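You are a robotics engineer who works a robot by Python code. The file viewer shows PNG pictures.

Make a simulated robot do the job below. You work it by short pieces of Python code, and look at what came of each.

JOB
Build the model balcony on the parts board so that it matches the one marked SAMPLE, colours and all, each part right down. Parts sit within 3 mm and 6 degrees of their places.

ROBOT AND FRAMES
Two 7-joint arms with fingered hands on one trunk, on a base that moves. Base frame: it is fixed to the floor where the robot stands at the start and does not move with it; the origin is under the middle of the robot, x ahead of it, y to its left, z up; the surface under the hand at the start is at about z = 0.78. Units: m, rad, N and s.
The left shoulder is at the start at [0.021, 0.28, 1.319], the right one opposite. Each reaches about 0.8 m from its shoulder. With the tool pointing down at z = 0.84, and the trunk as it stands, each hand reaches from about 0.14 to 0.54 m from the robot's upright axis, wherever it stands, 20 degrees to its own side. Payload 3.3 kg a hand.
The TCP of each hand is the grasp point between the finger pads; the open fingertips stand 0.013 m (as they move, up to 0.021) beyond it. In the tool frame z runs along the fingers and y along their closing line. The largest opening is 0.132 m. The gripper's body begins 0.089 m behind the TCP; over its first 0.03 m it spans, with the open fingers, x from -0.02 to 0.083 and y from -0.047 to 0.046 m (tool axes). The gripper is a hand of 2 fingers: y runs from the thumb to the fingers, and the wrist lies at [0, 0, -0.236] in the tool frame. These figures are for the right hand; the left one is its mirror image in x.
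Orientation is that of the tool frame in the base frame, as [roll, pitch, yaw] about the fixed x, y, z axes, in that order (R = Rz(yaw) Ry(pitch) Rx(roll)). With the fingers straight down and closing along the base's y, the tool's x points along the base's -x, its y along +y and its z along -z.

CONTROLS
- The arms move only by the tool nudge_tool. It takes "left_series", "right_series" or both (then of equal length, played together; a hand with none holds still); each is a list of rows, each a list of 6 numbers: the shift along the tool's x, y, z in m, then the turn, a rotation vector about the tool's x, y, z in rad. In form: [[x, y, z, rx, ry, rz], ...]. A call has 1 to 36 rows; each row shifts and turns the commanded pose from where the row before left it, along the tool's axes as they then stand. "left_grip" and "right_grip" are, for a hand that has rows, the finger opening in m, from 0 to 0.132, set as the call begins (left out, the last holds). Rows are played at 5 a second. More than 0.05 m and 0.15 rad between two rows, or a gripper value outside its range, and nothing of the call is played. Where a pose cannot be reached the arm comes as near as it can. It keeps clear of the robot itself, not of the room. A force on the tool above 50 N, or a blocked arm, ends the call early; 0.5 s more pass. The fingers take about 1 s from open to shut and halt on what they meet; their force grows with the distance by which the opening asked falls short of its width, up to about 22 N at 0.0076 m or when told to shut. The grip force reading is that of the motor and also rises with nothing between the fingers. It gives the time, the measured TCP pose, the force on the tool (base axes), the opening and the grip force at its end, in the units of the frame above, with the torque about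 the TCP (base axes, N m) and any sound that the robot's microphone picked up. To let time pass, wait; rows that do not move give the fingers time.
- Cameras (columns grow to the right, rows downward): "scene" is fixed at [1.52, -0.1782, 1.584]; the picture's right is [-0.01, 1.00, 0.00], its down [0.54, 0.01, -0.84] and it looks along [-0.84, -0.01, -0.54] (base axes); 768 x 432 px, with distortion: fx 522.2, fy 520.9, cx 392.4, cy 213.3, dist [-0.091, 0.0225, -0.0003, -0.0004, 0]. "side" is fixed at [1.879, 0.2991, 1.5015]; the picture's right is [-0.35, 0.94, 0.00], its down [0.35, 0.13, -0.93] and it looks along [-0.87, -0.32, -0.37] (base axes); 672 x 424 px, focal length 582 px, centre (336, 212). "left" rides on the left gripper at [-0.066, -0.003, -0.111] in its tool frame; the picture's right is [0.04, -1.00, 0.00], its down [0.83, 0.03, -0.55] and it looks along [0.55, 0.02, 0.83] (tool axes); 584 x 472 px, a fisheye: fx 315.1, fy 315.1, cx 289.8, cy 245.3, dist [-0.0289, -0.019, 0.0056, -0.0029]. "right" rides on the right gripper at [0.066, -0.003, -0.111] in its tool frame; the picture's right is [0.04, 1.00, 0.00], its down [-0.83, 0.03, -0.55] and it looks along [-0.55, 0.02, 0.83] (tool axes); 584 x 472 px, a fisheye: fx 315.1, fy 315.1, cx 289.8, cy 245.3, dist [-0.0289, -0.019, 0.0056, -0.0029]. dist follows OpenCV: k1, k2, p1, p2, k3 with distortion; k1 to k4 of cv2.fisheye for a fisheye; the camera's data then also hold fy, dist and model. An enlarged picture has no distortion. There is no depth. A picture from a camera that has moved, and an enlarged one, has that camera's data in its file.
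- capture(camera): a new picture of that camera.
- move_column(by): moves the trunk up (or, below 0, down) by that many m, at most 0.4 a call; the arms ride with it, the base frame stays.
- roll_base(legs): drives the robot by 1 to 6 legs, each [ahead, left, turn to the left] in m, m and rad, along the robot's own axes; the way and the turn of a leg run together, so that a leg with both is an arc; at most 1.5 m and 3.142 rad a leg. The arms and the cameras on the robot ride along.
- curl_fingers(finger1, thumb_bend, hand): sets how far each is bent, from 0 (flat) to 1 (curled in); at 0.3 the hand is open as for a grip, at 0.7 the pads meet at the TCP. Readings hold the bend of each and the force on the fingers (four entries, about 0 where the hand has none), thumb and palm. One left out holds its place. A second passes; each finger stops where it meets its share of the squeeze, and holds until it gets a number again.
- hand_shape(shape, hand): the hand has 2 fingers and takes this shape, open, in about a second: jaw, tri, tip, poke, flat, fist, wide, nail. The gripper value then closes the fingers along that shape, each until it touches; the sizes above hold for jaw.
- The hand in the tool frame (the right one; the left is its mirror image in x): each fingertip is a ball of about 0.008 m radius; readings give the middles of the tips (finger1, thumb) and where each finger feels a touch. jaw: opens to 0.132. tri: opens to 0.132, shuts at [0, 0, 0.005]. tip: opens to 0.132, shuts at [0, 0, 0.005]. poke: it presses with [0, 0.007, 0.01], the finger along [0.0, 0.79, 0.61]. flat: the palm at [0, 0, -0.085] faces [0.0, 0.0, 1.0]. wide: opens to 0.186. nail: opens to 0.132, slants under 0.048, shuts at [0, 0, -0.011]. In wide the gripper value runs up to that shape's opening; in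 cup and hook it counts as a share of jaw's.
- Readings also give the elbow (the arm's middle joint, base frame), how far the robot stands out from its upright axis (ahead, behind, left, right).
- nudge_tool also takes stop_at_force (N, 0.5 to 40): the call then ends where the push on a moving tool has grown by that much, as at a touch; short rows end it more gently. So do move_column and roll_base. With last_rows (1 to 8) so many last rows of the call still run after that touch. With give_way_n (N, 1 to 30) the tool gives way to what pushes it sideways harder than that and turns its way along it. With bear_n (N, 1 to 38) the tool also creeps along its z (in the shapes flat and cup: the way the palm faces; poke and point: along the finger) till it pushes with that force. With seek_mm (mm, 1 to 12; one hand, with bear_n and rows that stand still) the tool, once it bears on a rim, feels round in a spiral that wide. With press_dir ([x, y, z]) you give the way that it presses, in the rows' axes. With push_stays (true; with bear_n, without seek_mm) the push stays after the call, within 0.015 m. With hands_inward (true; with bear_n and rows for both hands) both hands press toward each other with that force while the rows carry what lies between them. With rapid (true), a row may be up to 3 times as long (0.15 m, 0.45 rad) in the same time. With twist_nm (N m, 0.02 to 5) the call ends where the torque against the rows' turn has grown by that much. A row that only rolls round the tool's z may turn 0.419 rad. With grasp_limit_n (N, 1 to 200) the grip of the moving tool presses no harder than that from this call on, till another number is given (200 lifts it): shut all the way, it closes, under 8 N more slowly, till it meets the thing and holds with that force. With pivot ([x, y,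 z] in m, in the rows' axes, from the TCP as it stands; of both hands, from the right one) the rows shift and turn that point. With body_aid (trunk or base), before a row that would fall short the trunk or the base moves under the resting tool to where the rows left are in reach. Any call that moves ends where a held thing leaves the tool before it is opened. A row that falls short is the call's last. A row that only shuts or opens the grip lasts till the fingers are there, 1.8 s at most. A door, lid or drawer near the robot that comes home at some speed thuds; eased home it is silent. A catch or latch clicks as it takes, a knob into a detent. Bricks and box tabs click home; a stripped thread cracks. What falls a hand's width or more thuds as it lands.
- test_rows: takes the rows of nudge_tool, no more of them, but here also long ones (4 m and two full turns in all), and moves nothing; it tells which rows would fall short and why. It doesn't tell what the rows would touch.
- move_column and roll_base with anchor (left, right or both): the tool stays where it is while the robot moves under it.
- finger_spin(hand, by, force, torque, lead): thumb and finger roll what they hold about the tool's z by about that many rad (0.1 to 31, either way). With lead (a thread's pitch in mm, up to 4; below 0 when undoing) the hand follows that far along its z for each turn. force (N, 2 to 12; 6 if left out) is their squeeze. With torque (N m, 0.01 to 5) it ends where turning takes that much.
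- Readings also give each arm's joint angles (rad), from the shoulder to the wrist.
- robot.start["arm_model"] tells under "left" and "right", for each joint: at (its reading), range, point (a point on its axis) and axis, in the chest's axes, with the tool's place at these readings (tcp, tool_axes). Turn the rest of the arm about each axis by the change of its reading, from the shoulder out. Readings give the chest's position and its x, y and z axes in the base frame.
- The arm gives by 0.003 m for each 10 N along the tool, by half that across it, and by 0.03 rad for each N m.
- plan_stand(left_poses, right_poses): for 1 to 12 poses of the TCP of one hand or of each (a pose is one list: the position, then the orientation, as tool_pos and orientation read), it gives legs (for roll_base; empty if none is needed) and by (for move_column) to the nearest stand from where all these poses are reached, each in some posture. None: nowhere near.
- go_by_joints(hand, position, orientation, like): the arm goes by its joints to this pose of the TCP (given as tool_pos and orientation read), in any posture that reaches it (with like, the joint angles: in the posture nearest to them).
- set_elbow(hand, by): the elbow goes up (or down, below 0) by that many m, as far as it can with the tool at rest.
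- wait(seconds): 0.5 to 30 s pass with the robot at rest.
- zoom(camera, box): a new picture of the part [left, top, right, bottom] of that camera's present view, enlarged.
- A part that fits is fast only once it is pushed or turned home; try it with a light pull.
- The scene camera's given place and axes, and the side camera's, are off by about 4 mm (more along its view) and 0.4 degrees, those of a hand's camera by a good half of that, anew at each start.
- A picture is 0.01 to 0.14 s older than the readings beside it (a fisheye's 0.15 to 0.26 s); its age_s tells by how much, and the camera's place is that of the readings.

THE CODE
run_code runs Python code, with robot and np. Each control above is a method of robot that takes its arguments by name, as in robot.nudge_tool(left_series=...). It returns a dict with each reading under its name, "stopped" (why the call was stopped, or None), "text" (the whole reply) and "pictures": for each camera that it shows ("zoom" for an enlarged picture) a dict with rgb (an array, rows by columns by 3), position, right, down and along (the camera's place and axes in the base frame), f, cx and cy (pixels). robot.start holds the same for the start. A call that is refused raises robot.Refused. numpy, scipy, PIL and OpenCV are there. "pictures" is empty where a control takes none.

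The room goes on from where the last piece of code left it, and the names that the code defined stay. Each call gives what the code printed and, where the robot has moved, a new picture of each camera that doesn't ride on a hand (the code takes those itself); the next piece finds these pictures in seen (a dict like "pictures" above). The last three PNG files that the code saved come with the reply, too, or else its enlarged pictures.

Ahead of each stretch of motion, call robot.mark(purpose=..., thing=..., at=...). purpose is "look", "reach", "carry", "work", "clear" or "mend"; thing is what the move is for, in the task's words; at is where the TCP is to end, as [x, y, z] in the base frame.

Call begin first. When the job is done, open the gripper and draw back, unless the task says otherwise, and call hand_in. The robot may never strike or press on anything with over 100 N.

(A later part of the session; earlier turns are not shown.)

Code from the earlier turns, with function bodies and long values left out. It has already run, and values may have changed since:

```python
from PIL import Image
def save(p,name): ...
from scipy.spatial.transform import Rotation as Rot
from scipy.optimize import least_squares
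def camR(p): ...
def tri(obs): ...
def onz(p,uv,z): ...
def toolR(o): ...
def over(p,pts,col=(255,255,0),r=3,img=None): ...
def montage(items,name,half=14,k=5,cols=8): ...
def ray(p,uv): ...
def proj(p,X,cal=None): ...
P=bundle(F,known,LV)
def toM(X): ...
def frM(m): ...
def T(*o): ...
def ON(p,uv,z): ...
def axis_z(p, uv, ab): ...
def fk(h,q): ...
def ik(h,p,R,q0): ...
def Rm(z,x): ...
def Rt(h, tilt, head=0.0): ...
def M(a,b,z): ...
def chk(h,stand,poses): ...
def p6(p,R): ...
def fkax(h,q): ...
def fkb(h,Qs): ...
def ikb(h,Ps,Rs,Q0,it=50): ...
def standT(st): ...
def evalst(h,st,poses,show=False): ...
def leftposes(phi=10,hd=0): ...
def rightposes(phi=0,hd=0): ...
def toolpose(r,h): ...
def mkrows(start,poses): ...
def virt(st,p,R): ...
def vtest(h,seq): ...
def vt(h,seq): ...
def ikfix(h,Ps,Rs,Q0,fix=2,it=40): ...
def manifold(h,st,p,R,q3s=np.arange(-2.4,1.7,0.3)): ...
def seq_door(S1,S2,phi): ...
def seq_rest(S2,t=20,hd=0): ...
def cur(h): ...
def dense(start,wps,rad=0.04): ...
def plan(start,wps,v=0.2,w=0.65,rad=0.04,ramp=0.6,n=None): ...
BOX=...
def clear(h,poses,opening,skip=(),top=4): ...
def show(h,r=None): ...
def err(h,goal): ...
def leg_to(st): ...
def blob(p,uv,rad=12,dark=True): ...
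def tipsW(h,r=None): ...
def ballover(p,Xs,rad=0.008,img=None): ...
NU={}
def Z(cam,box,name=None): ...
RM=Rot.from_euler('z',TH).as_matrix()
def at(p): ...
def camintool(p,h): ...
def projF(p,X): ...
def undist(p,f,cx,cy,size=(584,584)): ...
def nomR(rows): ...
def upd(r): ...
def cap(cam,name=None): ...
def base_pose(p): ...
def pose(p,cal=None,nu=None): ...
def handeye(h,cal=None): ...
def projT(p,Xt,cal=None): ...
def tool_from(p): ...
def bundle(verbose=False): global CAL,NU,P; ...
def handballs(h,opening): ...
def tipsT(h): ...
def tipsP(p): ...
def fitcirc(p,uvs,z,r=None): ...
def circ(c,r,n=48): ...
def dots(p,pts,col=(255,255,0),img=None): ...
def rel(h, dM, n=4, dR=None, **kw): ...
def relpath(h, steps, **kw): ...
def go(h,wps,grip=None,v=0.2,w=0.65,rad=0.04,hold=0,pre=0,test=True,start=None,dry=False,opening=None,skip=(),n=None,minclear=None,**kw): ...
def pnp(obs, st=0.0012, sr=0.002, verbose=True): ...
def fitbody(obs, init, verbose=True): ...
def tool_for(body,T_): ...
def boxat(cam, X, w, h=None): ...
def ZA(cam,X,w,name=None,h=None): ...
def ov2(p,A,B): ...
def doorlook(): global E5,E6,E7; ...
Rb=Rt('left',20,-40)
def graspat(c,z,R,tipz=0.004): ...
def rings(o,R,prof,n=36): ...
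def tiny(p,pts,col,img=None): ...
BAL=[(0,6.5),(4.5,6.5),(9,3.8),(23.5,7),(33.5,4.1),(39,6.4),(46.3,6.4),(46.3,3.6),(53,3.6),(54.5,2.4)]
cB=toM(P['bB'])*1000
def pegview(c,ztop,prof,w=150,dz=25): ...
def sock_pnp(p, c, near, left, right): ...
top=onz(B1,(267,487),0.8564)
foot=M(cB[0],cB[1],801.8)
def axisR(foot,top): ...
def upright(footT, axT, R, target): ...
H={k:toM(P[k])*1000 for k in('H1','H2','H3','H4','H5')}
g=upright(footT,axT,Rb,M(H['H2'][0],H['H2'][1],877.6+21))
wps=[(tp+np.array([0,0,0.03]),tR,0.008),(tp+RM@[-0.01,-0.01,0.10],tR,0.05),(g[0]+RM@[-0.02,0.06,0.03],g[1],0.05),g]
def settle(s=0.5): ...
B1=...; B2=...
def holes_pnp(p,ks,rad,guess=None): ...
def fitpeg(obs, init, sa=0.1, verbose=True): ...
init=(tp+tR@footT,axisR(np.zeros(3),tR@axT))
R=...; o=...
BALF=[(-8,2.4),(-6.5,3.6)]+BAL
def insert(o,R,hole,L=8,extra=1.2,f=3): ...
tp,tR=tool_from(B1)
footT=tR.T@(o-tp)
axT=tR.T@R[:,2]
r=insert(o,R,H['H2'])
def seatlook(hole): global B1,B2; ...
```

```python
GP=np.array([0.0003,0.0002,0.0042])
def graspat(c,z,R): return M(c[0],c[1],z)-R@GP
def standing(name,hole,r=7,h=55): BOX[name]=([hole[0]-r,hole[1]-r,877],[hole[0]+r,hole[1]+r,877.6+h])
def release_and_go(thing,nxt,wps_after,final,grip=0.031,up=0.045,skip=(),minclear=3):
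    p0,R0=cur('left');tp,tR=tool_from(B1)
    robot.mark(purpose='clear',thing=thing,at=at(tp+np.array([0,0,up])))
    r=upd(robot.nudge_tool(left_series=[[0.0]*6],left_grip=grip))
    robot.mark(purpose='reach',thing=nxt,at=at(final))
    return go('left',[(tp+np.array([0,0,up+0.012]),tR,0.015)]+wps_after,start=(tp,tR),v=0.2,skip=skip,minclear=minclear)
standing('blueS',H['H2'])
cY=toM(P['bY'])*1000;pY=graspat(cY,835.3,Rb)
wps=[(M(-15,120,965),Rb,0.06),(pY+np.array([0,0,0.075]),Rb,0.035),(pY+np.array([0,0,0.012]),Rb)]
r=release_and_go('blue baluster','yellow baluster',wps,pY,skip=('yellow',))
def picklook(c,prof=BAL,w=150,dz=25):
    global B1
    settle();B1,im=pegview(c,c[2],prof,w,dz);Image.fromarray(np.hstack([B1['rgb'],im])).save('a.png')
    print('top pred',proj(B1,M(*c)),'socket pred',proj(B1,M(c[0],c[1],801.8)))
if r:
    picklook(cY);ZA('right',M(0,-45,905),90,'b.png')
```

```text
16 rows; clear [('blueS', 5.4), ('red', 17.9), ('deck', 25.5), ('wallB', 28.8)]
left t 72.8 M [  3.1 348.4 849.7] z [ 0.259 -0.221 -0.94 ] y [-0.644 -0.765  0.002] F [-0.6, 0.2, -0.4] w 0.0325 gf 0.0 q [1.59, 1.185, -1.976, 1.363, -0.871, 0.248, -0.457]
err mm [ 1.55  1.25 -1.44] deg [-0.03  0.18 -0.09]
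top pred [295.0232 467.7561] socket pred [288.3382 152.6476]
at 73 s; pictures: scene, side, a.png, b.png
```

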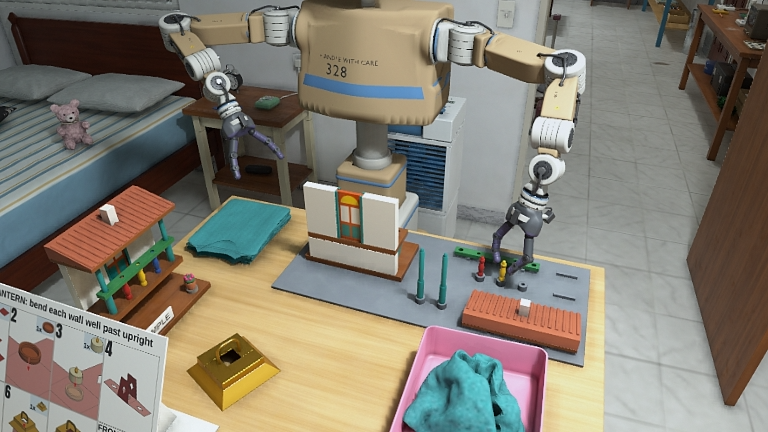

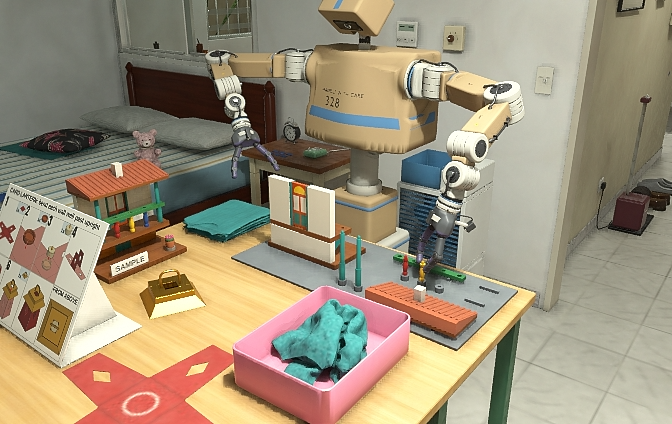

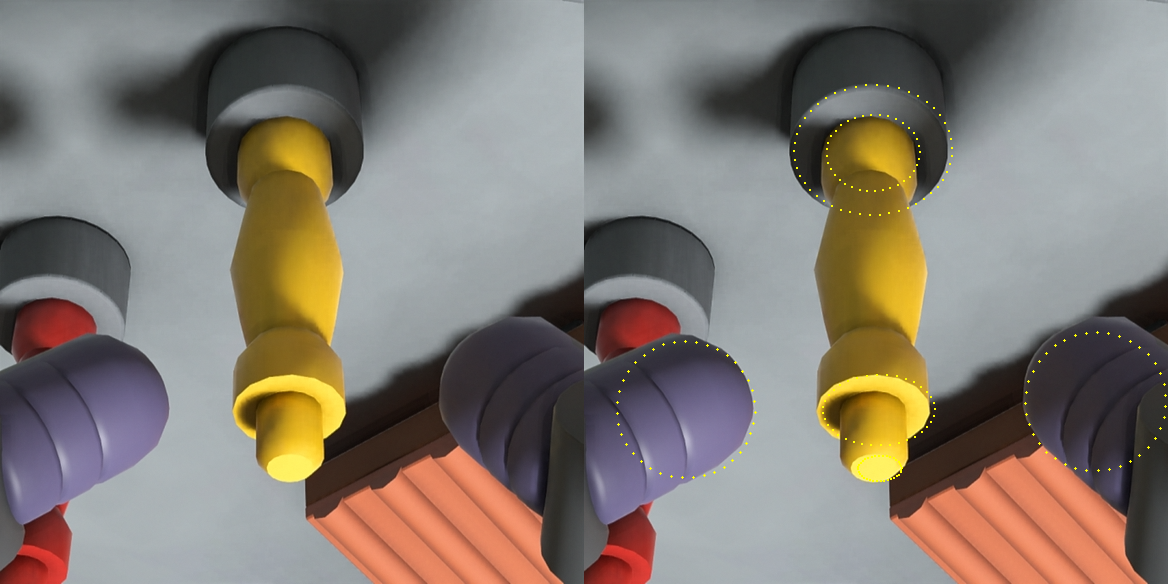

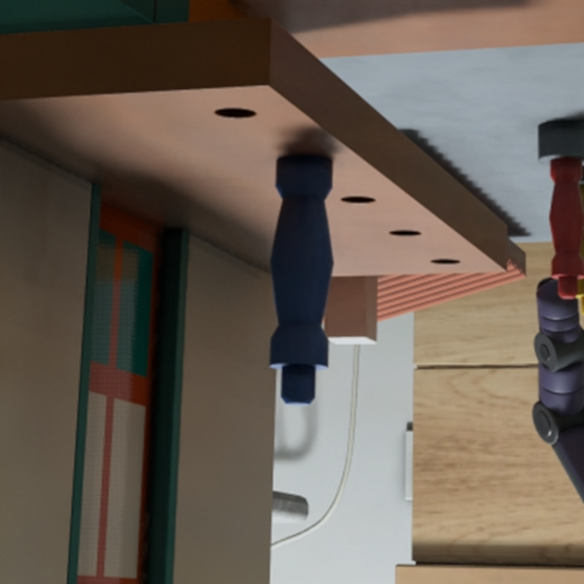

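```python
def grab(c,zg,topuv,sock,force=12,prof=BAL,w=150,dz=25):
    global B1
    ob=[sock_pnp(B1,c,*sock)]+([(B1,M(*c),np.array(topuv),1.5)] if topuv else [])
    pnp(ob);tp,tR=tool_from(B1);dd=np.array([c[0],c[1],zg])-toM(tp+tR@GP)*1000;print('shift',dd)
    assert np.abs(dd[:2]).max()<5
    relpath('left',[dd*[0.6,0.6,0.3],dd*[0.4,0.4,0.45],dd*[0,0,0.25],[0,0,0]])
    r=upd(robot.nudge_tool(left_series=[[0]*6],left_grip=0.0,grasp_limit_n=force));show('left');print(r['left_finger forces'],r['left_fingertips'])
    B1,im=pegview(c,c[2],prof,w,dz);Image.fromarray(np.hstack([B1['rgb'],im])).save('a.png');print('top pred',proj(B1,M(*c)),'socket pred',proj(B1,M(c[0],c[1],801.8)))
grab(cY,835.3,(289.5,467),(85,206,364))
```

```text
pnp ('left', 73.3) [0.15 0.61 0.32] [-0.09  0.29  0.15] res [0.6, 0.6]
shift [ -1.657   -0.4528 -11.4832]
left t 74.5 M [  0. 347. 839.] z [ 0.26  -0.222 -0.94 ] y [-0.644 -0.765  0.002] F [-0.2, 0.1, -0.5] w 0.0325 gf 0.0 q [1.557, 1.185, -1.977, 1.363, -0.836, 0.241, -0.456]
moved [ -3.1  -1.1 -11.1]
left t 76.0 M [ -0.  347.1 839. ] z [ 0.26  -0.222 -0.94 ] y [-0.644 -0.765  0.002] F [-0.4, 0.1, 0.1] w 0.0115 gf 12.1 q [1.557, 1.185, -1.977, 1.363, -0.836, 0.241, -0.456]
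[8.5, 0.0, 0.1, 0.0, 8.4, 0.1] [[-0.0005, 0.0115, 0.0042], [0.0002, -0.0127, 0.0038]]
top pred [295.2206 482.7819] socket pred [284.2994 130.7971]
at 76 s; pictures: scene, side, a.png
```

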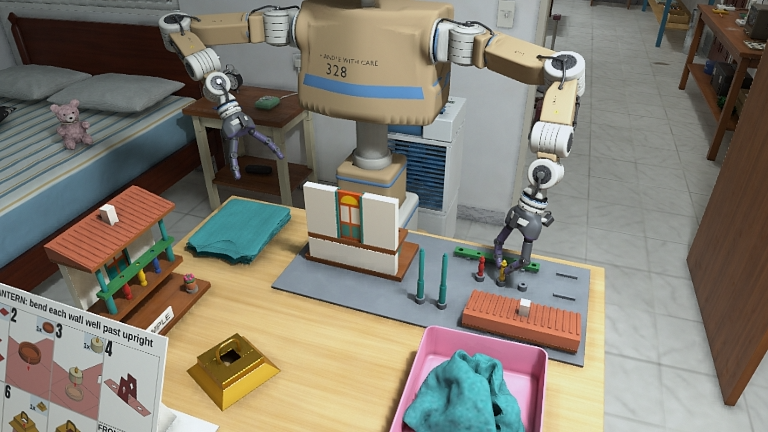

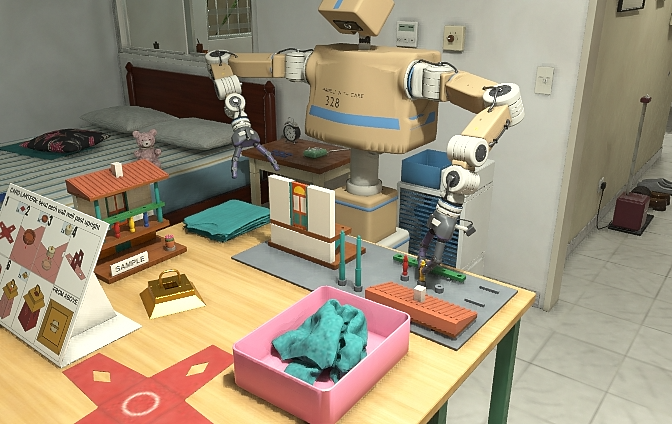

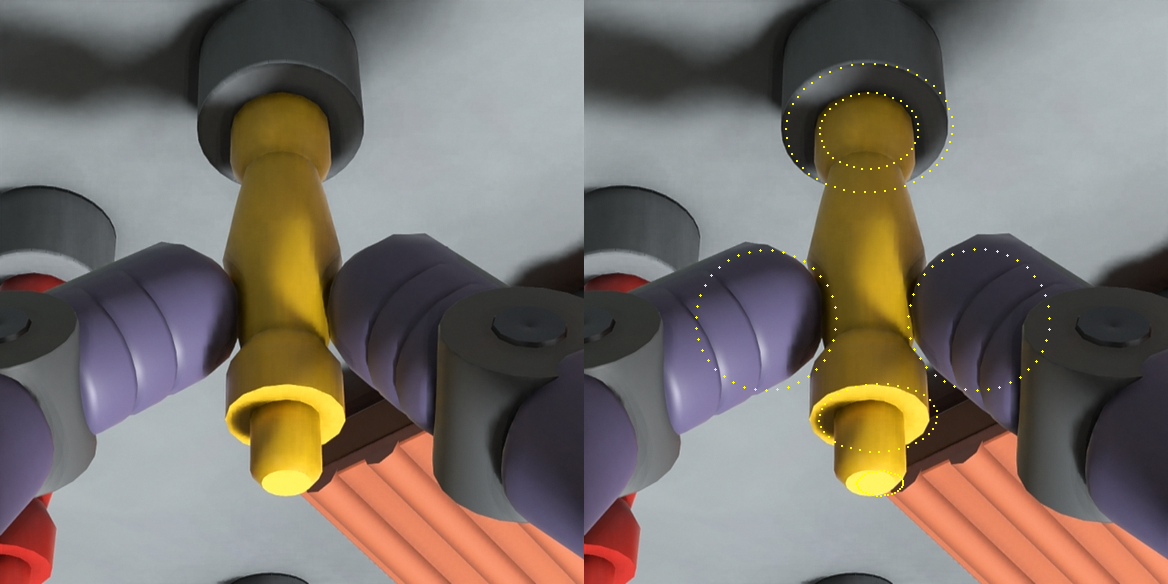

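```python
def carry(thing,name,c,topuv,sock,hole,R=None,hov=19,via=None,minclear=3):
    global footT,axT,B1,B2
    R=Rb if R is None else R
    pnp([sock_pnp(B1,c,*sock)]);tp,tR=tool_from(B1)
    foot=M(c[0],c[1],801.8);top=onz(B1,topuv,c[2]/1000) if topuv else M(*c)
    footT=tR.T@(foot-tp);axT=tR.T@(top-foot);axT/=np.linalg.norm(axT);print(footT*1000,'lean',np.degrees(np.arccos((tR@axT)[2])))
    g=upright(footT,axT,R,M(hole[0],hole[1],877.6+hov));BOX.pop(name,None)
    wps=[(tp+np.array([0,0,0.028]),tR,0.008)]+(via(tp,tR,g) if via else [(tp+RM@[-0.01,-0.01,0.10],tR,0.05),(g[0]+RM@[-0.015,0.05,0.03],g[1],0.04)])+[g]
    robot.mark(purpose='carry',thing=thing,at=at(g[0]-np.array([0,0,hov/1000])))
    r=go('left',wps,start=(tp,tR),v=0.18,opening=0.011,minclear=minclear)
    if r: settle();hoverlook(hole)
    return r
def hoverlook(hole,zc=902,w=170,wr=90):
    global B1,B2
    B1=ZA('left',M(hole[0],hole[1],zc),w);B2=ZA('right',M(hole[0],hole[1],zc+8),wr)
    Image.fromarray(np.hstack([B1['rgb'],B2['rgb']])).save('a.png')
    tp,tR=tool_from(B1);o=tp+tR@footT;ax=tR@axT
    for p in(B1,B2): print(p['cam'],{k:np.round(proj(p,P[k]),1).tolist() for k in H},'tip,foot,top',np.round(proj(p,np.array([o-ax*0.008,o,o+ax*0.0545])),1).tolist())
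r=carry('yellow baluster','yellow',cY,(286.5,483),(60,197,364),H['H3'])
```

```text
pnp ('left', 76.0) [0.48 0.18 0.21] [ 0.02 -0.2   0.13] res [0.1]
[-10.7706  -0.4832  36.1034] lean 0.7953076180925356
16 rows; clear [('blueS', 18.7), ('red', 21.0), ('wallB', 29.7), ('doorin', 37.6)]
left t 79.7 M [ -2.8   2.3 932.6] z [ 0.265 -0.237 -0.935] y [-0.647 -0.763  0.01 ] F [-0.7, -0.3, -1.0] w 0.0114 gf 12.2 q [1.73, 0.532, -1.787, 1.943, -1.11, -0.157, 0.686]
err mm [-0.78 -0.02 -1.59] deg [-0.05 -0.17 -0.3 ]
left {'H1': [-19.2, 443.8], 'H2': [113.4, 344.2], 'H3': [286.2, 214.8], 'H4': [519.9, 38.7], 'H5': [855.8, -213.4]} tip,foot,top [[284.0, 255.3], [284.6, 288.6], [289.5, 583.9]]
right {'H1': [173.2, 61.0], 'H2': [239.0, 107.1], 'H3': [293.9, 145.9], 'H4': [340.7, 178.6], 'H5': [380.4, 206.4]} tip,foot,top [[293.5, 185.9], [293.0, 218.0], [289.4, 446.0]]
at 80 s; pictures: scene, side, a.png
```

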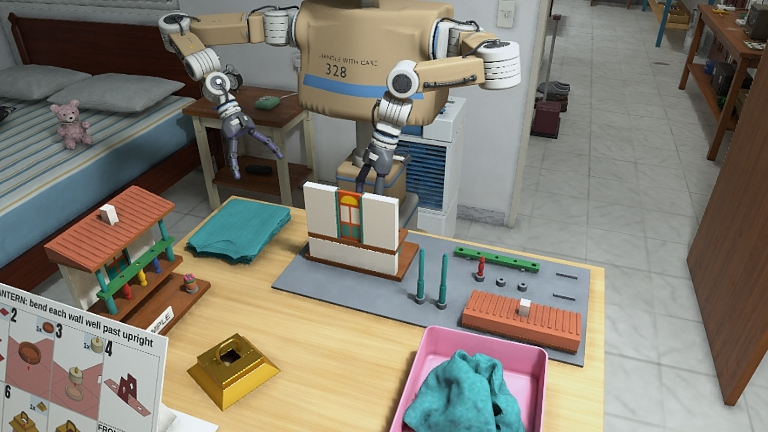

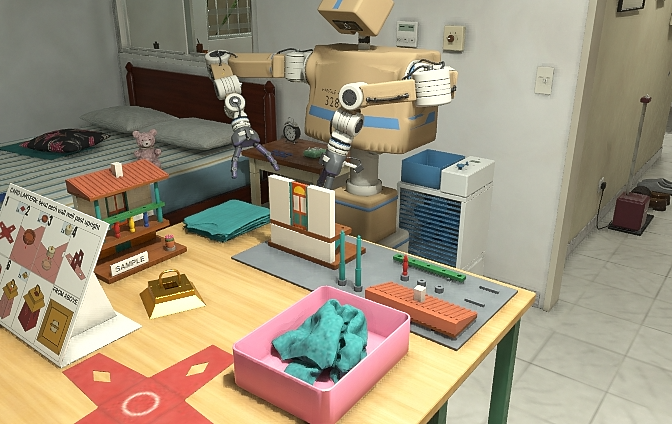

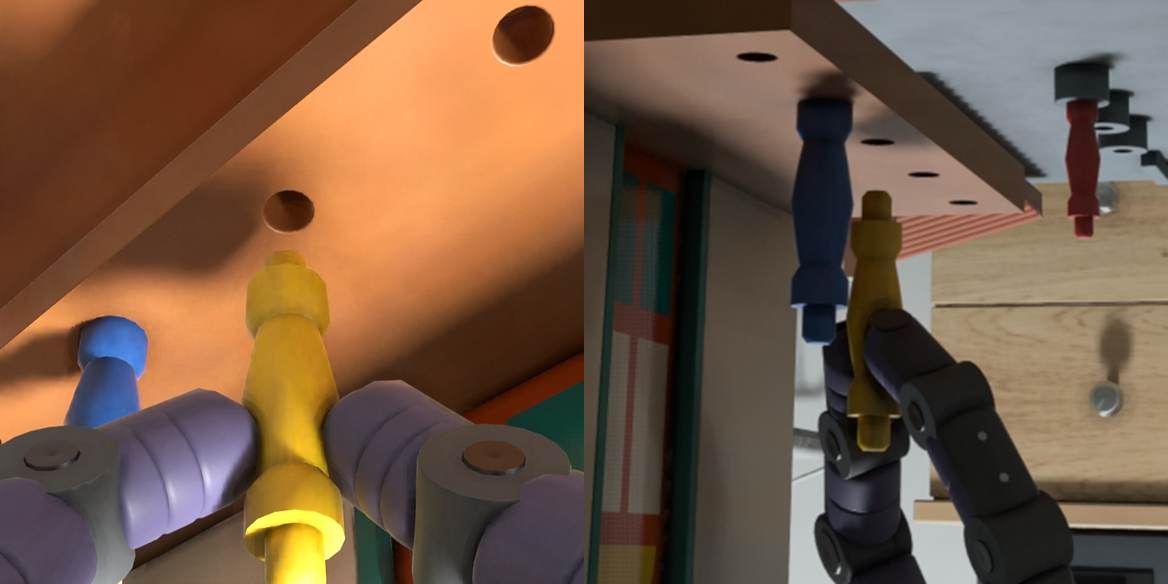

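```python
pnp([(B1,P['H3'],(288.5,211),1),(B1,P['H4'],(523,35.5),1.5)])
pnp([(B2,P[k],uv,1) for k,uv in(('H1',(173,56.7)),('H3',(293.5,142)),('H4',(339.7,174.5)),('H5',(379.3,202.3)))])
tp,tR=tool_from(B1);init=(tp+tR@footT,axisR(np.zeros(3),tR@axT))
o,R=fitpeg([(B2,0,0,(292.5,221),1.5),(B2,54.5,0,(289.5,451),1),(B2,-8,0,(292.5,191),1),(B1,46.3,6.4,(294,509),1.5),(B1,0,6.5,(286.5,264),2),(B1,-8,2.4,(285.5,250),1)],init)
Image.fromarray(np.hstack([tiny(p,rings(o,R,[BALF[i] for i in(0,2,-4,-1)])+circ(H['H3'],4.4),(255,0,255)) for p in(B1,B2)])).save('b.png')
footT=tR.T@(o-tp);axT=tR.T@R[:,2]
if np.linalg.norm(toM(o)[:2]*1000-H['H3'][:2])<3.5:
    r=insert(o,R,H['H3']);seatlook(H['H3'])
```

```text
pnp ('left', 80.2) [-0.08 -0.47  0.46] [-0.47 -0.07  0.22] res [0.4, 0.7]
pnp ('right', 80.2) [ 0.08 -0.18  0.52] [ 1.06 -0.21  0.64] res [0.2, 0.3, 0.3, 0.3]
foot [ -0.22  -0.02 898.05] lean a,b deg [-0.23  0.78] res [[-0.6, 1.6], [-0.1, 0.2], [-0.3, -0.6], [-0.1, 0.1], [-0.1, -1.6], [-0.1, -0.0]]
shift [0.2089 0.7315] gap 12.406298610348585 total 21.605486664308795
left t 82.3 M [ -4.    3.3 912.2] z [ 0.265 -0.236 -0.935] y [-0.647 -0.763  0.009] F [-0.3, 0.2, 1.9] w 0.0115 gf 12.0 q [1.679, 0.534, -1.805, 1.927, -1.077, -0.204, 0.653]
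moved [ -1.2   1.  -20.4]
foot by readings [ -1.6105   1.9635 876.6005]
at 82 s; pictures: scene, side, b.png, a.png
```

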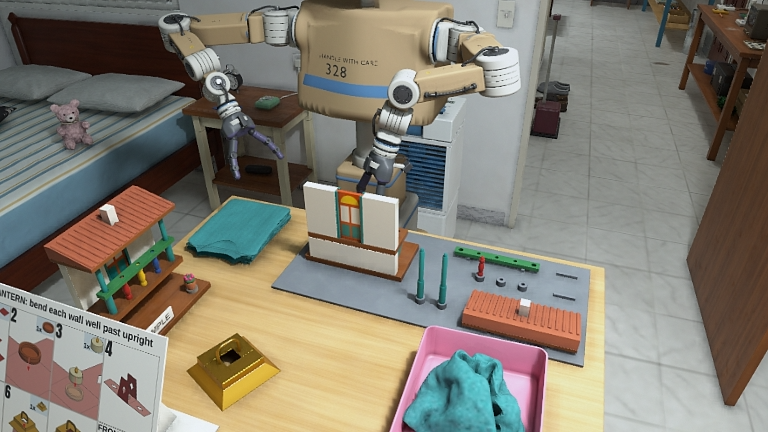

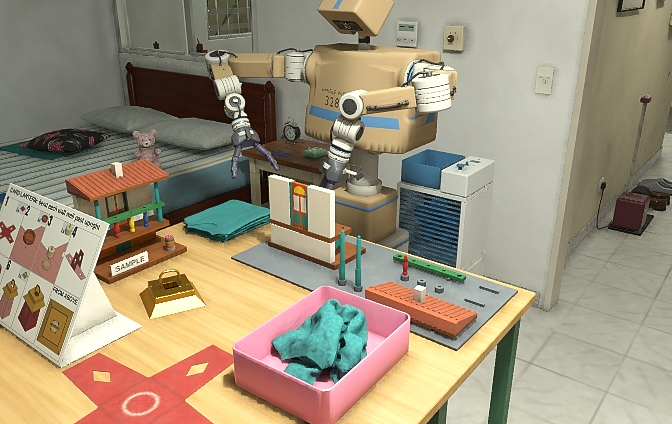

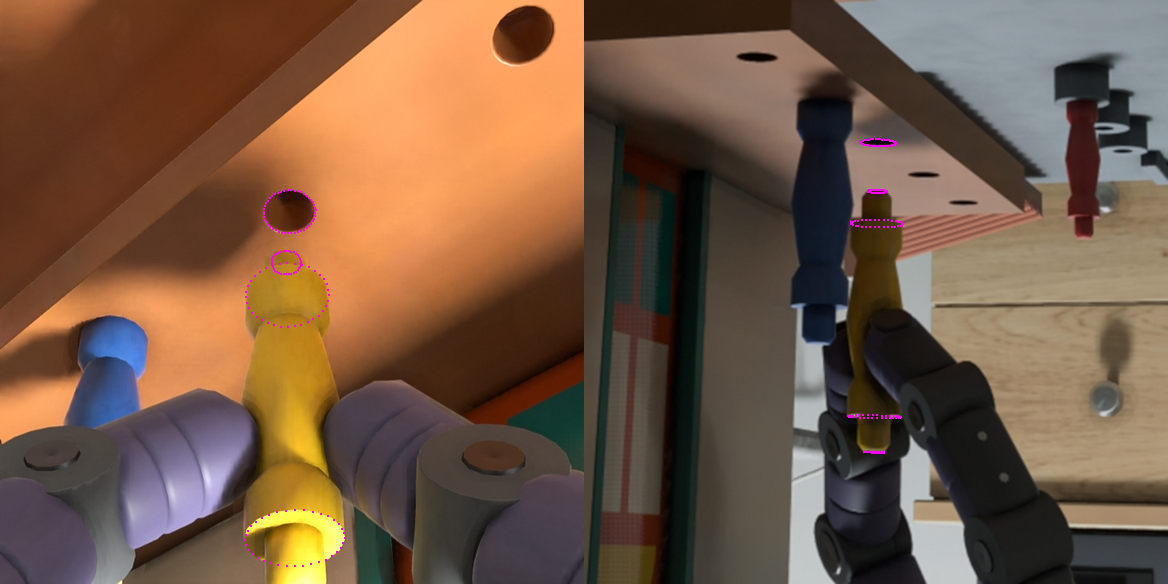

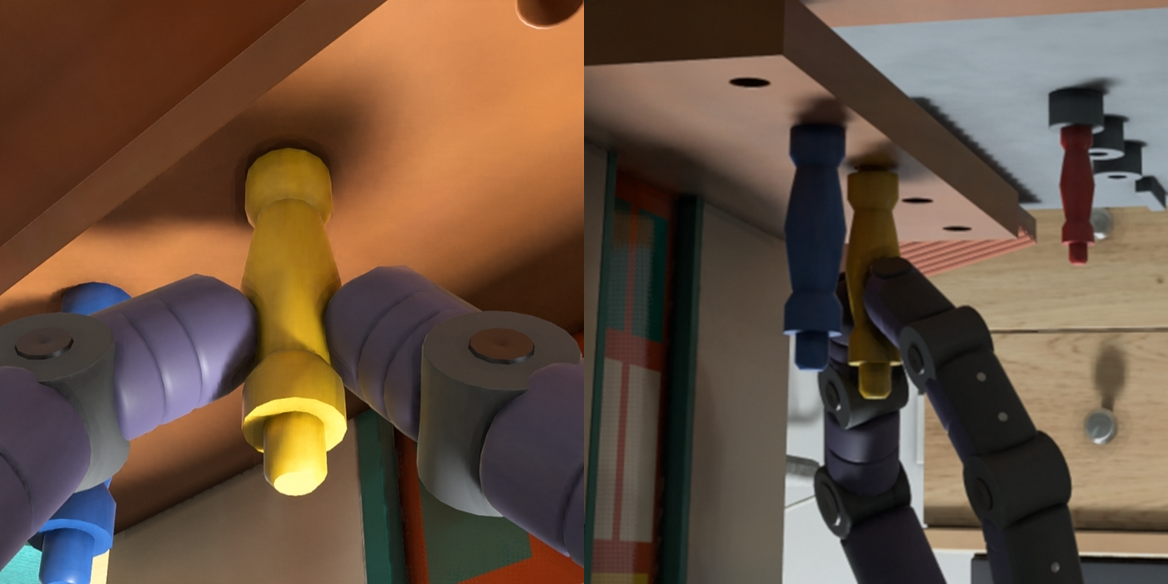

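```python
def snap_to(foot):
    # the held peg is known to stand at foot: correct the camera's place by that
    tp,tR=tool_from(B1);key=('left',B1['stop']);n=NU.get(key,np.zeros(6)).copy();n[:3]+=0.7*(foot-(tp+tR@footT));NU[key]=n
snap_to(P['H3']);standing('yellowS',H['H3'])
cR=toM(P['bR'])*1000;pR=graspat(cR,835.3,Rb)
wps=[(M(-15,130,965),Rb,0.06),(pR+np.array([0,0,0.075]),Rb,0.035),(pR+np.array([0,0,0.012]),Rb)]
r=release_and_go('yellow baluster','red baluster',wps,pR,skip=('red',))
if r:
    picklook(cR);ZA('right',M(0,0,905),90,'b.png')
```

```text
14 rows; clear [('yellowS', 5.4), ('blueS', 14.1), ('deck', 26.2), ('wallB', 28.2)]
left t 86.5 M [  0.5 296.5 850.6] z [ 0.258 -0.217 -0.941] y [-0.641 -0.767  0.001] F [0.5, 0.3, -0.5] w 0.0291 gf 0.0 q [1.574, 1.18, -1.922, 1.559, -0.885, 0.11, -0.304]
err mm [-1.01 -0.49 -0.54] deg [0.16 0.24 0.12]
top pred [294.7479 467.143 ] socket pred [283.5986 157.2366]
at 87 s; pictures: scene, side, a.png, b.png
```

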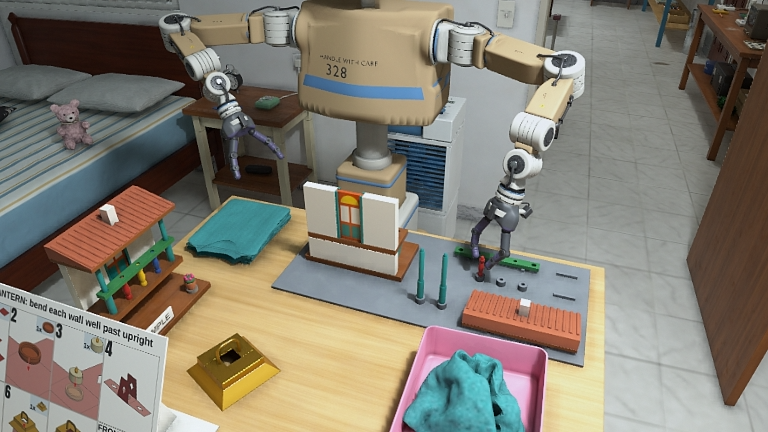

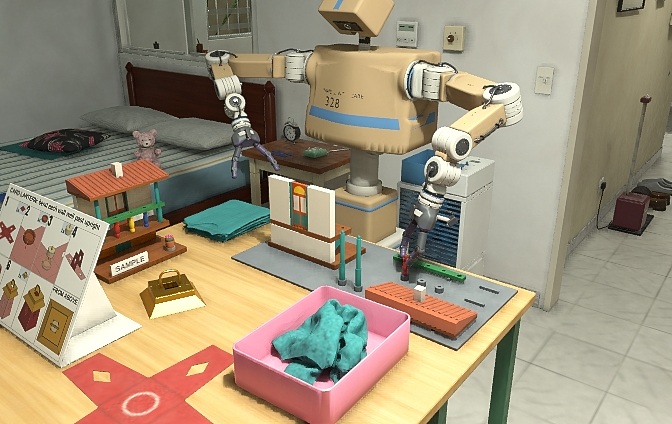

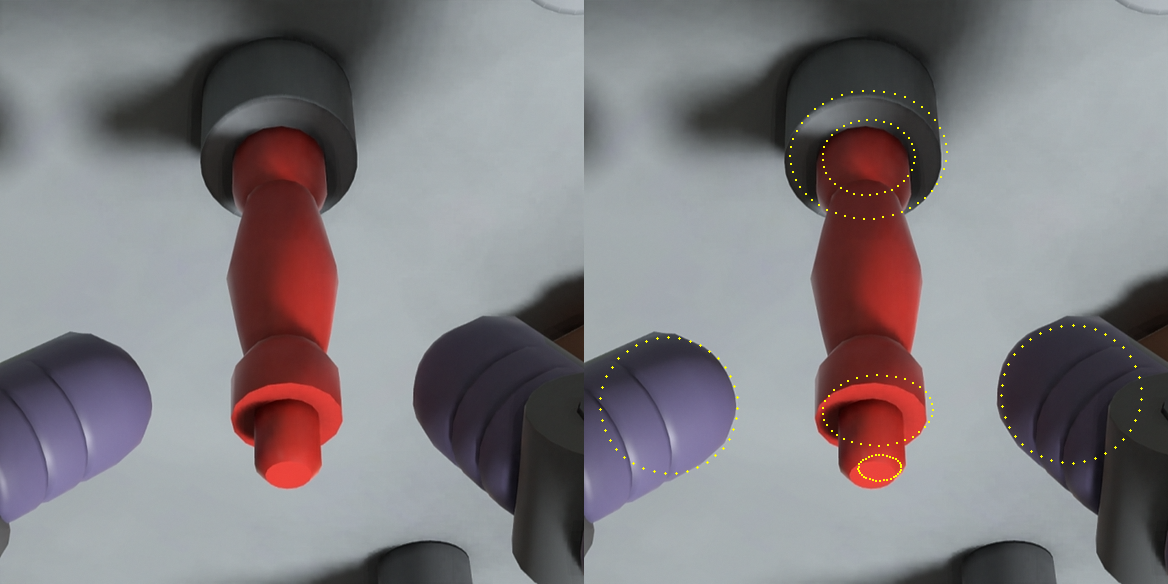

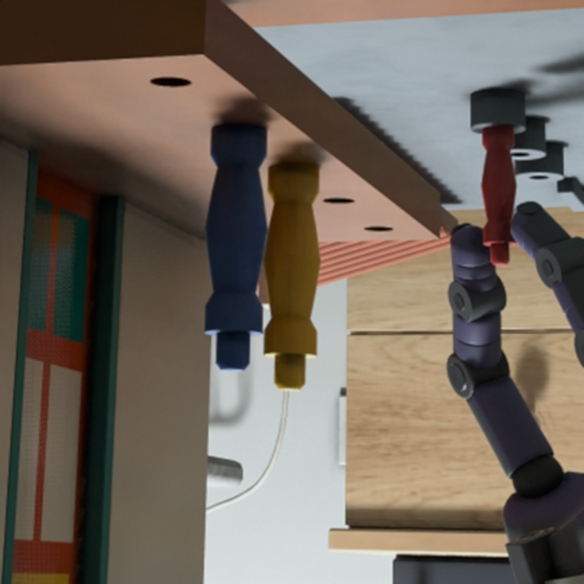

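```python
grab(cR,835.3,(288,474.5),(95,201,357))
```

```text
pnp ('left', 87.0) [ 0.22  0.76 -0.69] [0.03 0.22 0.2 ] res [0.4, 0.5]
shift [  0.774    0.2063 -11.5344]
left t 87.8 M [  2.1 297.5 837.7] z [ 0.258 -0.217 -0.941] y [-0.641 -0.767  0.001] F [0.0, -0.9, 0.3] w 0.0291 gf 0.1 q [1.539, 1.164, -1.927, 1.531, -0.848, 0.11, -0.314]
moved [  1.5   1.  -12.7]
left t 89.1 M [  1.6 297.5 837.5] z [ 0.258 -0.217 -0.941] y [-0.641 -0.767  0.001] F [-0.2, 0.5, -0.2] w 0.0092 gf 11.8 q [1.539, 1.168, -1.927, 1.534, -0.846, 0.108, -0.314]
[9.9, 0.0, 0.1, 0.0, 9.6, 0.0] [[0.0, 0.0105, 0.0048], [0.0001, -0.0129, 0.0037]]
top pred [295.7276 481.5501] socket pred [285.589 126.088]
at 89 s; pictures: scene, side, a.png
```

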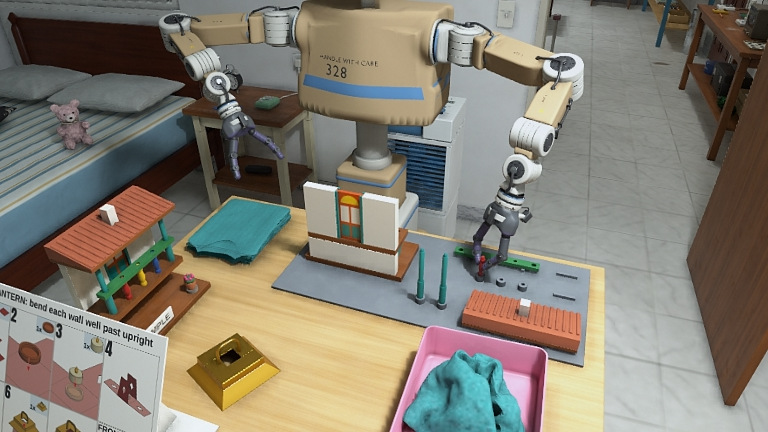

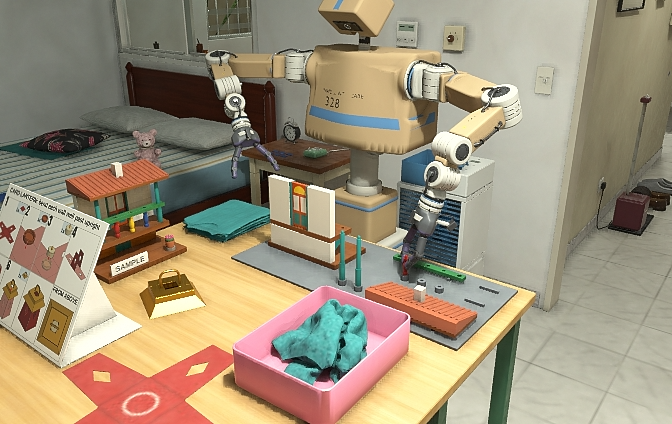

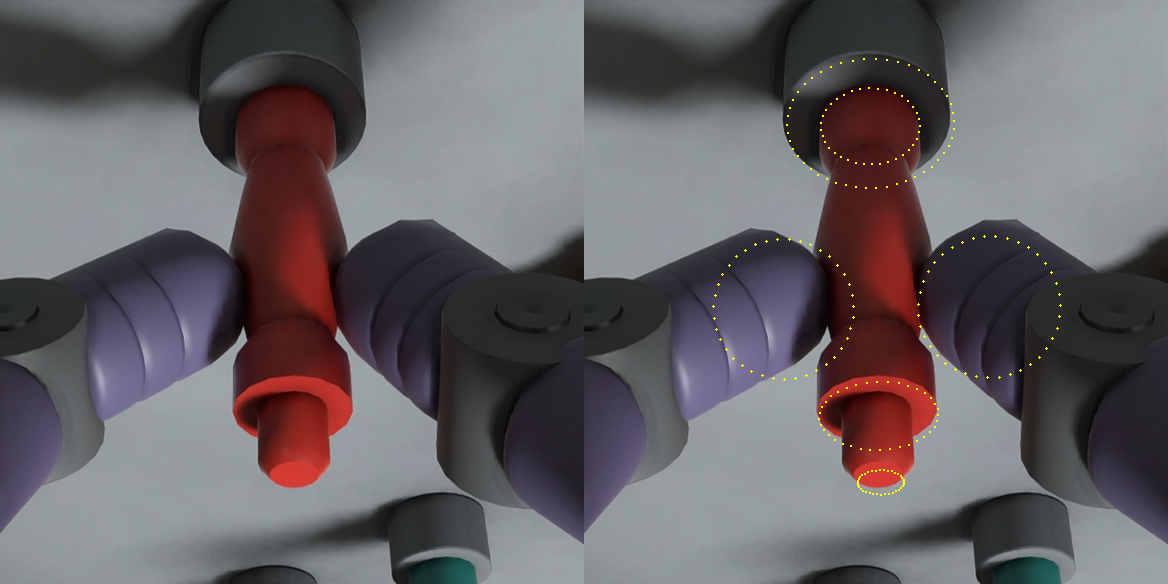

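```python
r=carry('red baluster','red',cR,(294,474.5),(54,199,366),H['H4'],hov=17)
```

```text
pnp ('left', 89.1) [0.49 0.05 0.29] [-0.04 -0.22  0.1 ] res [0.1]
[-10.3199   0.3625  34.9733] lean 0.5941418192790308
13 rows; clear [('yellowS', 17.5), ('wallB', 28.4), ('deck', 40.8), ('board', 42.1)]
left t 92.0 M [ -1.   48.6 933. ] z [ 0.253 -0.209 -0.944] y [-0.645 -0.764 -0.003] F [0.5, -0.5, -1.1] w 0.0093 gf 11.7 q [1.745, 0.656, -1.785, 1.967, -1.136, -0.117, 0.588]
err mm [0.2  1.51 1.98] deg [ 0.04  0.01 -0.14]
left {'H1': [-122.1, 533.2], 'H2': [-16.0, 451.4], 'H3': [117.2, 348.9], 'H4': [288.9, 215.8], 'H5': [520.7, 37.2]} tip,foot,top [[293.0, 253.2], [294.1, 285.9], [303.6, 579.4]]
right {'H1': [121.8, 40.1], 'H2': [187.4, 86.1], 'H3': [242.2, 124.9], 'H4': [288.8, 157.5], 'H5': [328.3, 185.2]} tip,foot,top [[289.1, 195.7], [288.9, 225.2], [287.1, 433.9]]
at 93 s; pictures: scene, side, a.png
```

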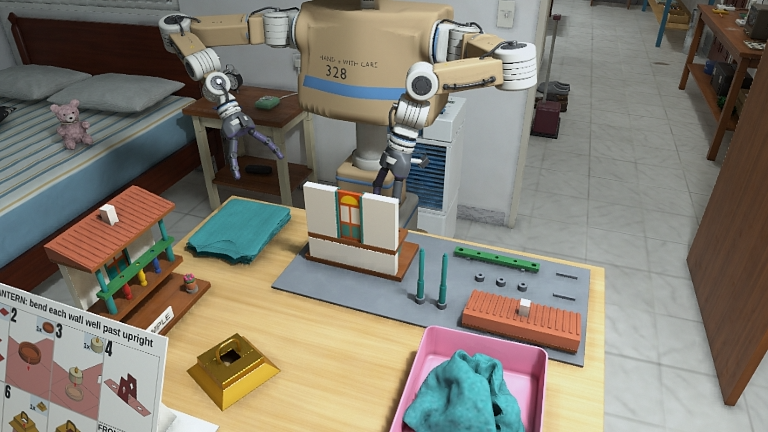

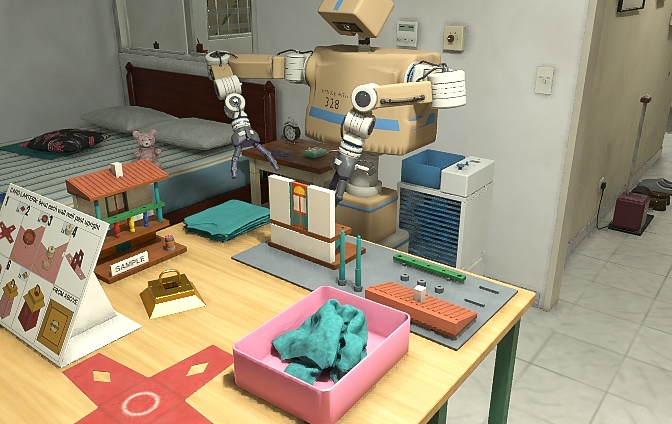

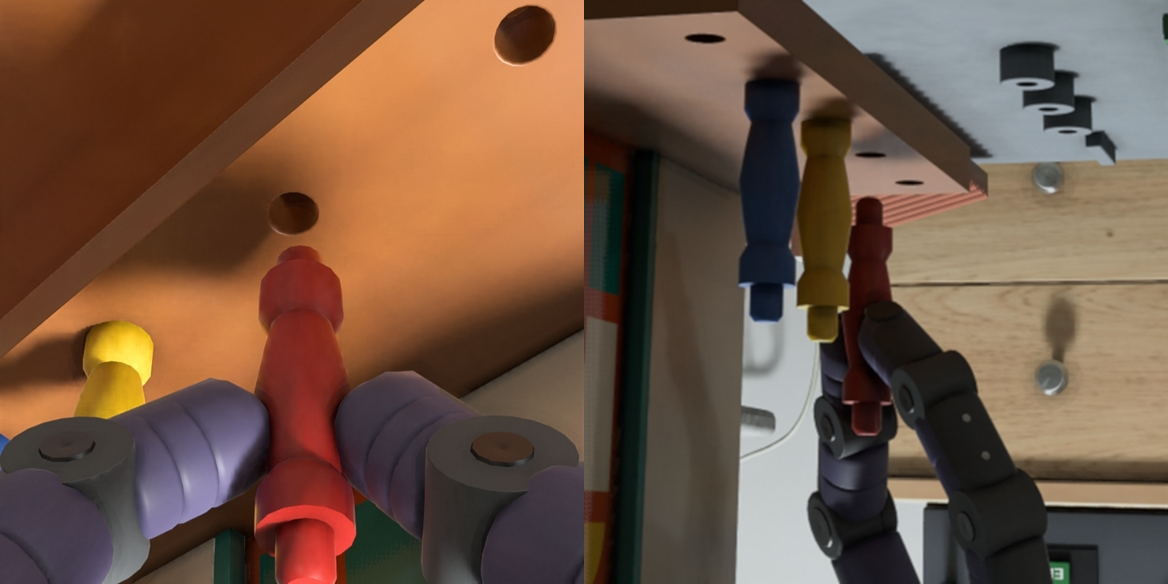

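```python
pnp([(B1,P['H4'],(293.3,213.3),1),(B1,P['H5'],(524.5,35),1.5)])
pnp([(B2,P[k],uv,1) for k,uv in(('H1',(120.7,38)),('H4',(286.5,154.5)),('H5',(325.3,182.5)))])
tp,tR=tool_from(B1);init=(tp+tR@footT,axisR(np.zeros(3),tR@axT))
o,R=fitpeg([(B2,0,0,(286,227),2),(B2,54.5,0,(283,435),1),(B2,-8,0,(286,197.5),1),(B1,46.3,6.4,(305,505),1.5),(B1,0,6.5,(301,260),2),(B1,-8,2.4,(299.5,245.5),1)],init)
Image.fromarray(np.hstack([tiny(p,rings(o,R,[BALF[i] for i in(0,2,-4,-1)])+circ(H['H4'],4.4),(0,255,255)) for p in(B1,B2)])).save('b.png')
footT=tR.T@(o-tp);axT=tR.T@R[:,2]
if np.linalg.norm(toM(o)[:2]*1000-H['H4'][:2])<3.5:
    r=insert(o,R,H['H4']);seatlook(H['H4'])
```

```text
pnp ('left', 92.5) [-0.45 -0.47  0.61] [-0.3   0.04 -0.23] res [0.3, 0.4]
pnp ('right', 92.5) [ 0.06 -0.61  0.2 ] [ 1.14 -0.08  1.57] res [0.7, 0.4, 0.7]
foot [  0.37  46.37 897.38] lean a,b deg [-0.14 -0.83] res [[-1.1, 0.4], [-0.8, 0.8], [-0.7, 0.5], [-0.4, -0.9], [-0.9, -2.3], [-0.1, -0.1]]
shift [-0.4136 -0.6637] gap 11.69863180640425 total 20.89777045852811
left t 94.6 M [ -1.8  48.3 911.8] z [ 0.256 -0.213 -0.943] y [-0.645 -0.764 -0.002] F [-0.7, 0.7, 1.9] w 0.0093 gf 11.8 q [1.714, 0.649, -1.833, 1.953, -1.08, -0.159, 0.567]
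moved [ -0.9  -0.3 -21.2]
foot by readings [  0.5599  46.1799 876.3392]
at 95 s; pictures: scene, side, b.png, a.png
```

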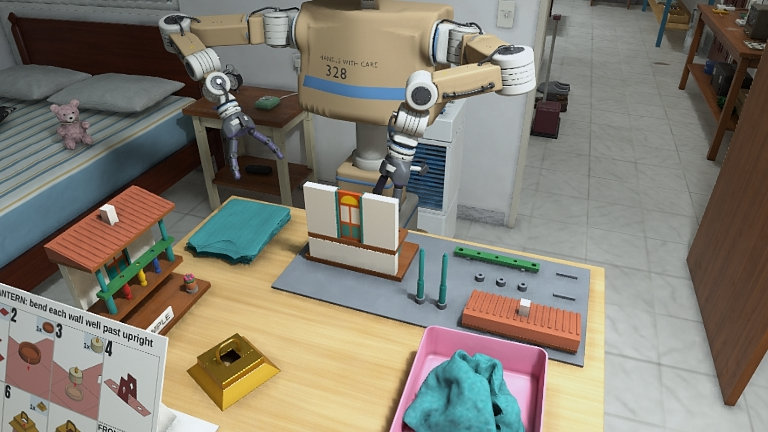

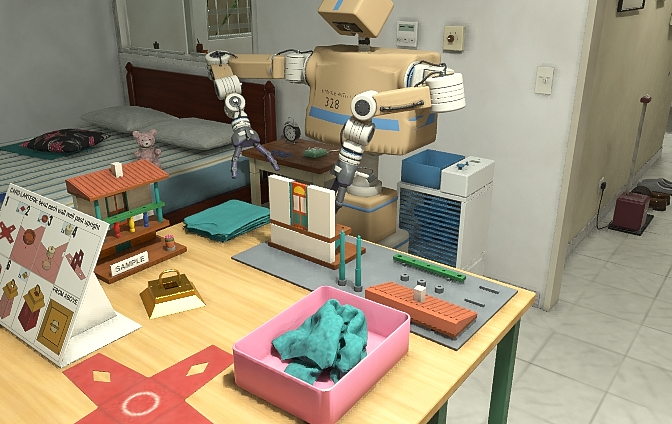

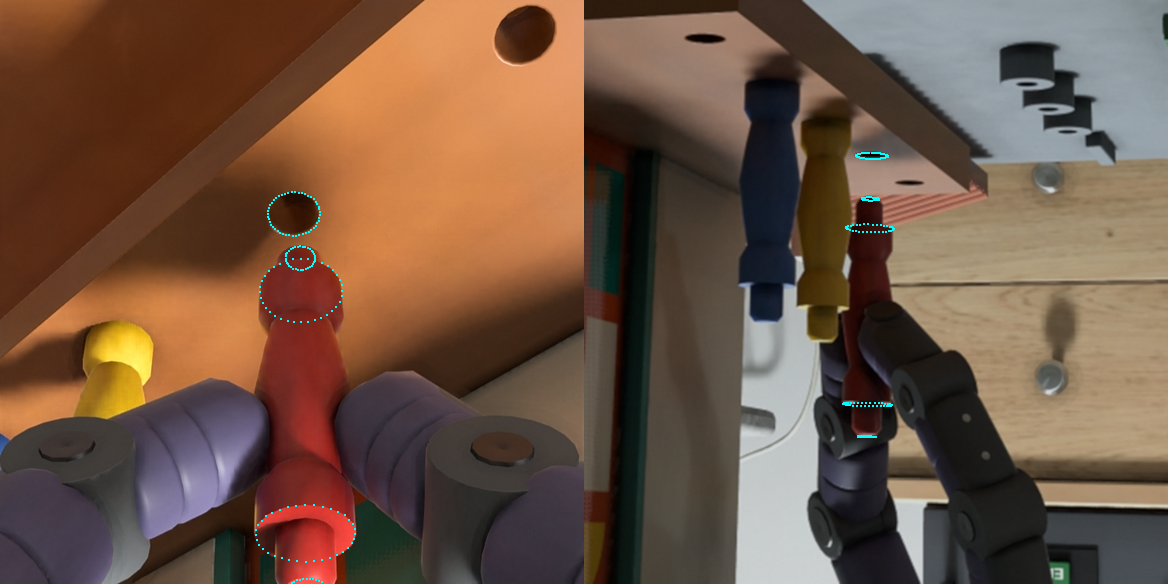

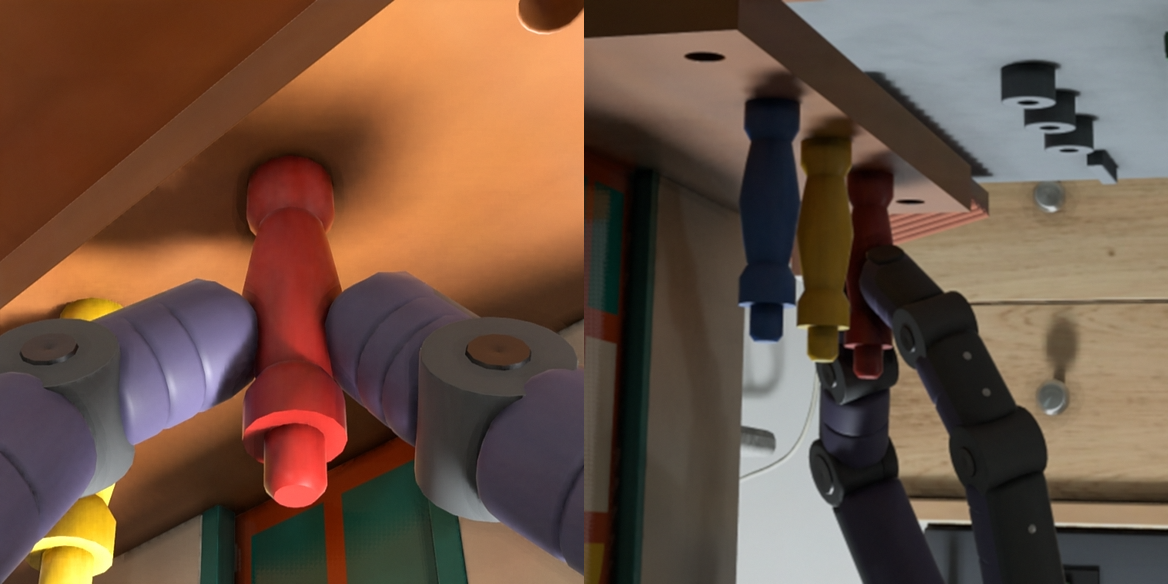

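```python
snap_to(P['H4']);standing('redS',H['H4'])
POST=[(0,7.3),(46.3,7.3),(46.3,5.5),(125.7,5.5),(125.7,3.6),(132.2,3.6),(133.7,2.4)]
c2=toM(P['P2'])*1000;c1=toM(P['P1'])*1000;print(c1,c2)
zg=801.8+80;p2=graspat(c2,zg,Rb)
fwd=RM@np.array([np.cos(np.radians(-40)),np.sin(np.radians(-40)),0])
wps=[(M(-5,150,975),Rb,0.05),(p2-fwd*0.065+np.array([0,0,0.05]),Rb,0.04),(p2-fwd*0.012+np.array([0,0,0.014]),Rb,0.008),(p2+np.array([0,0,0.008]),Rb)]
tp,tR=tool_from(B1);print(go('left',[(tp+np.array([0,0,0.057]),tR,0.015)]+wps,start=(tp,tR),grip=0.031,dry=True) is not None)
```

```text
[122.6798 185.5389 935.4529] [122.6502 235.5292 935.5015]
13 rows; clear [('post2', 4.2), ('redS', 4.8), ('yellowS', 13.7), ('post1', 17.0)]
True
at 95 s; pictures: scene, side
```

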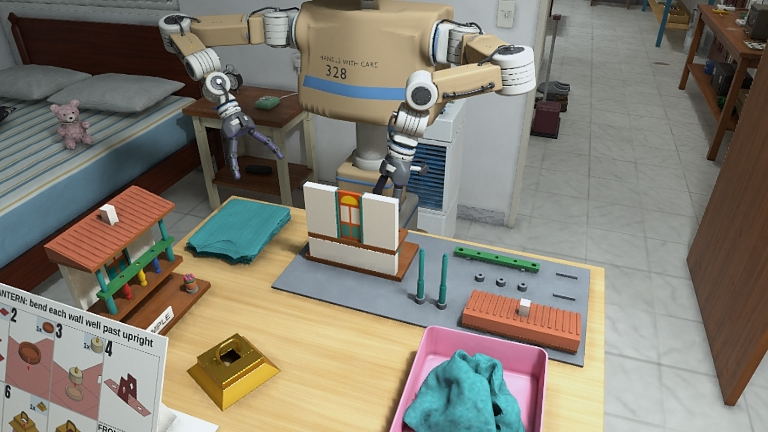

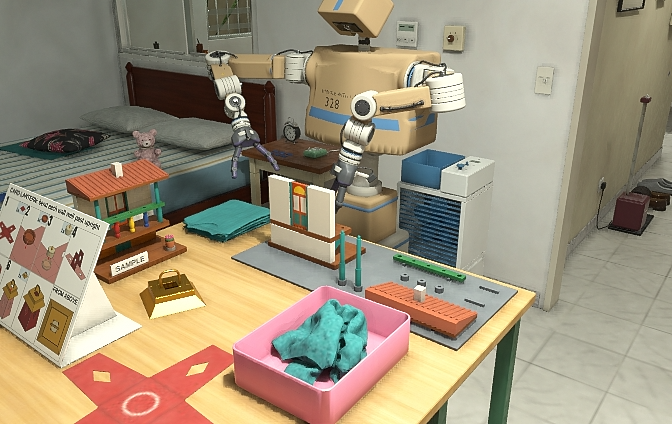

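```python
r=release_and_go('red baluster','post',wps,p2,grip=0.036)
if r:
    picklook(c2,POST,w=260,dz=62);ZA('right',M(0,0,905),90,'b.png')
```

```text
13 rows; clear [('post2', 7.2), ('redS', 7.9), ('yellowS', 12.5), ('post1', 15.7)]
left t 98.8 M [119.7 236.3 892.3] z [ 0.264 -0.211 -0.941] y [-0.638 -0.77  -0.006] F [-0.3, -0.1, -0.2] w 0.0372 gf 0.1 q [1.625, 0.709, -1.915, 1.023, -0.977, 0.295, -0.283]
err mm [-1.72 -0.45 -1.34] deg [ 0.42 -0.05  0.32]
top pred [298.1366 564.4918] socket pred [277.8578 159.3931]
at 99 s; pictures: scene, side, a.png, b.png
```

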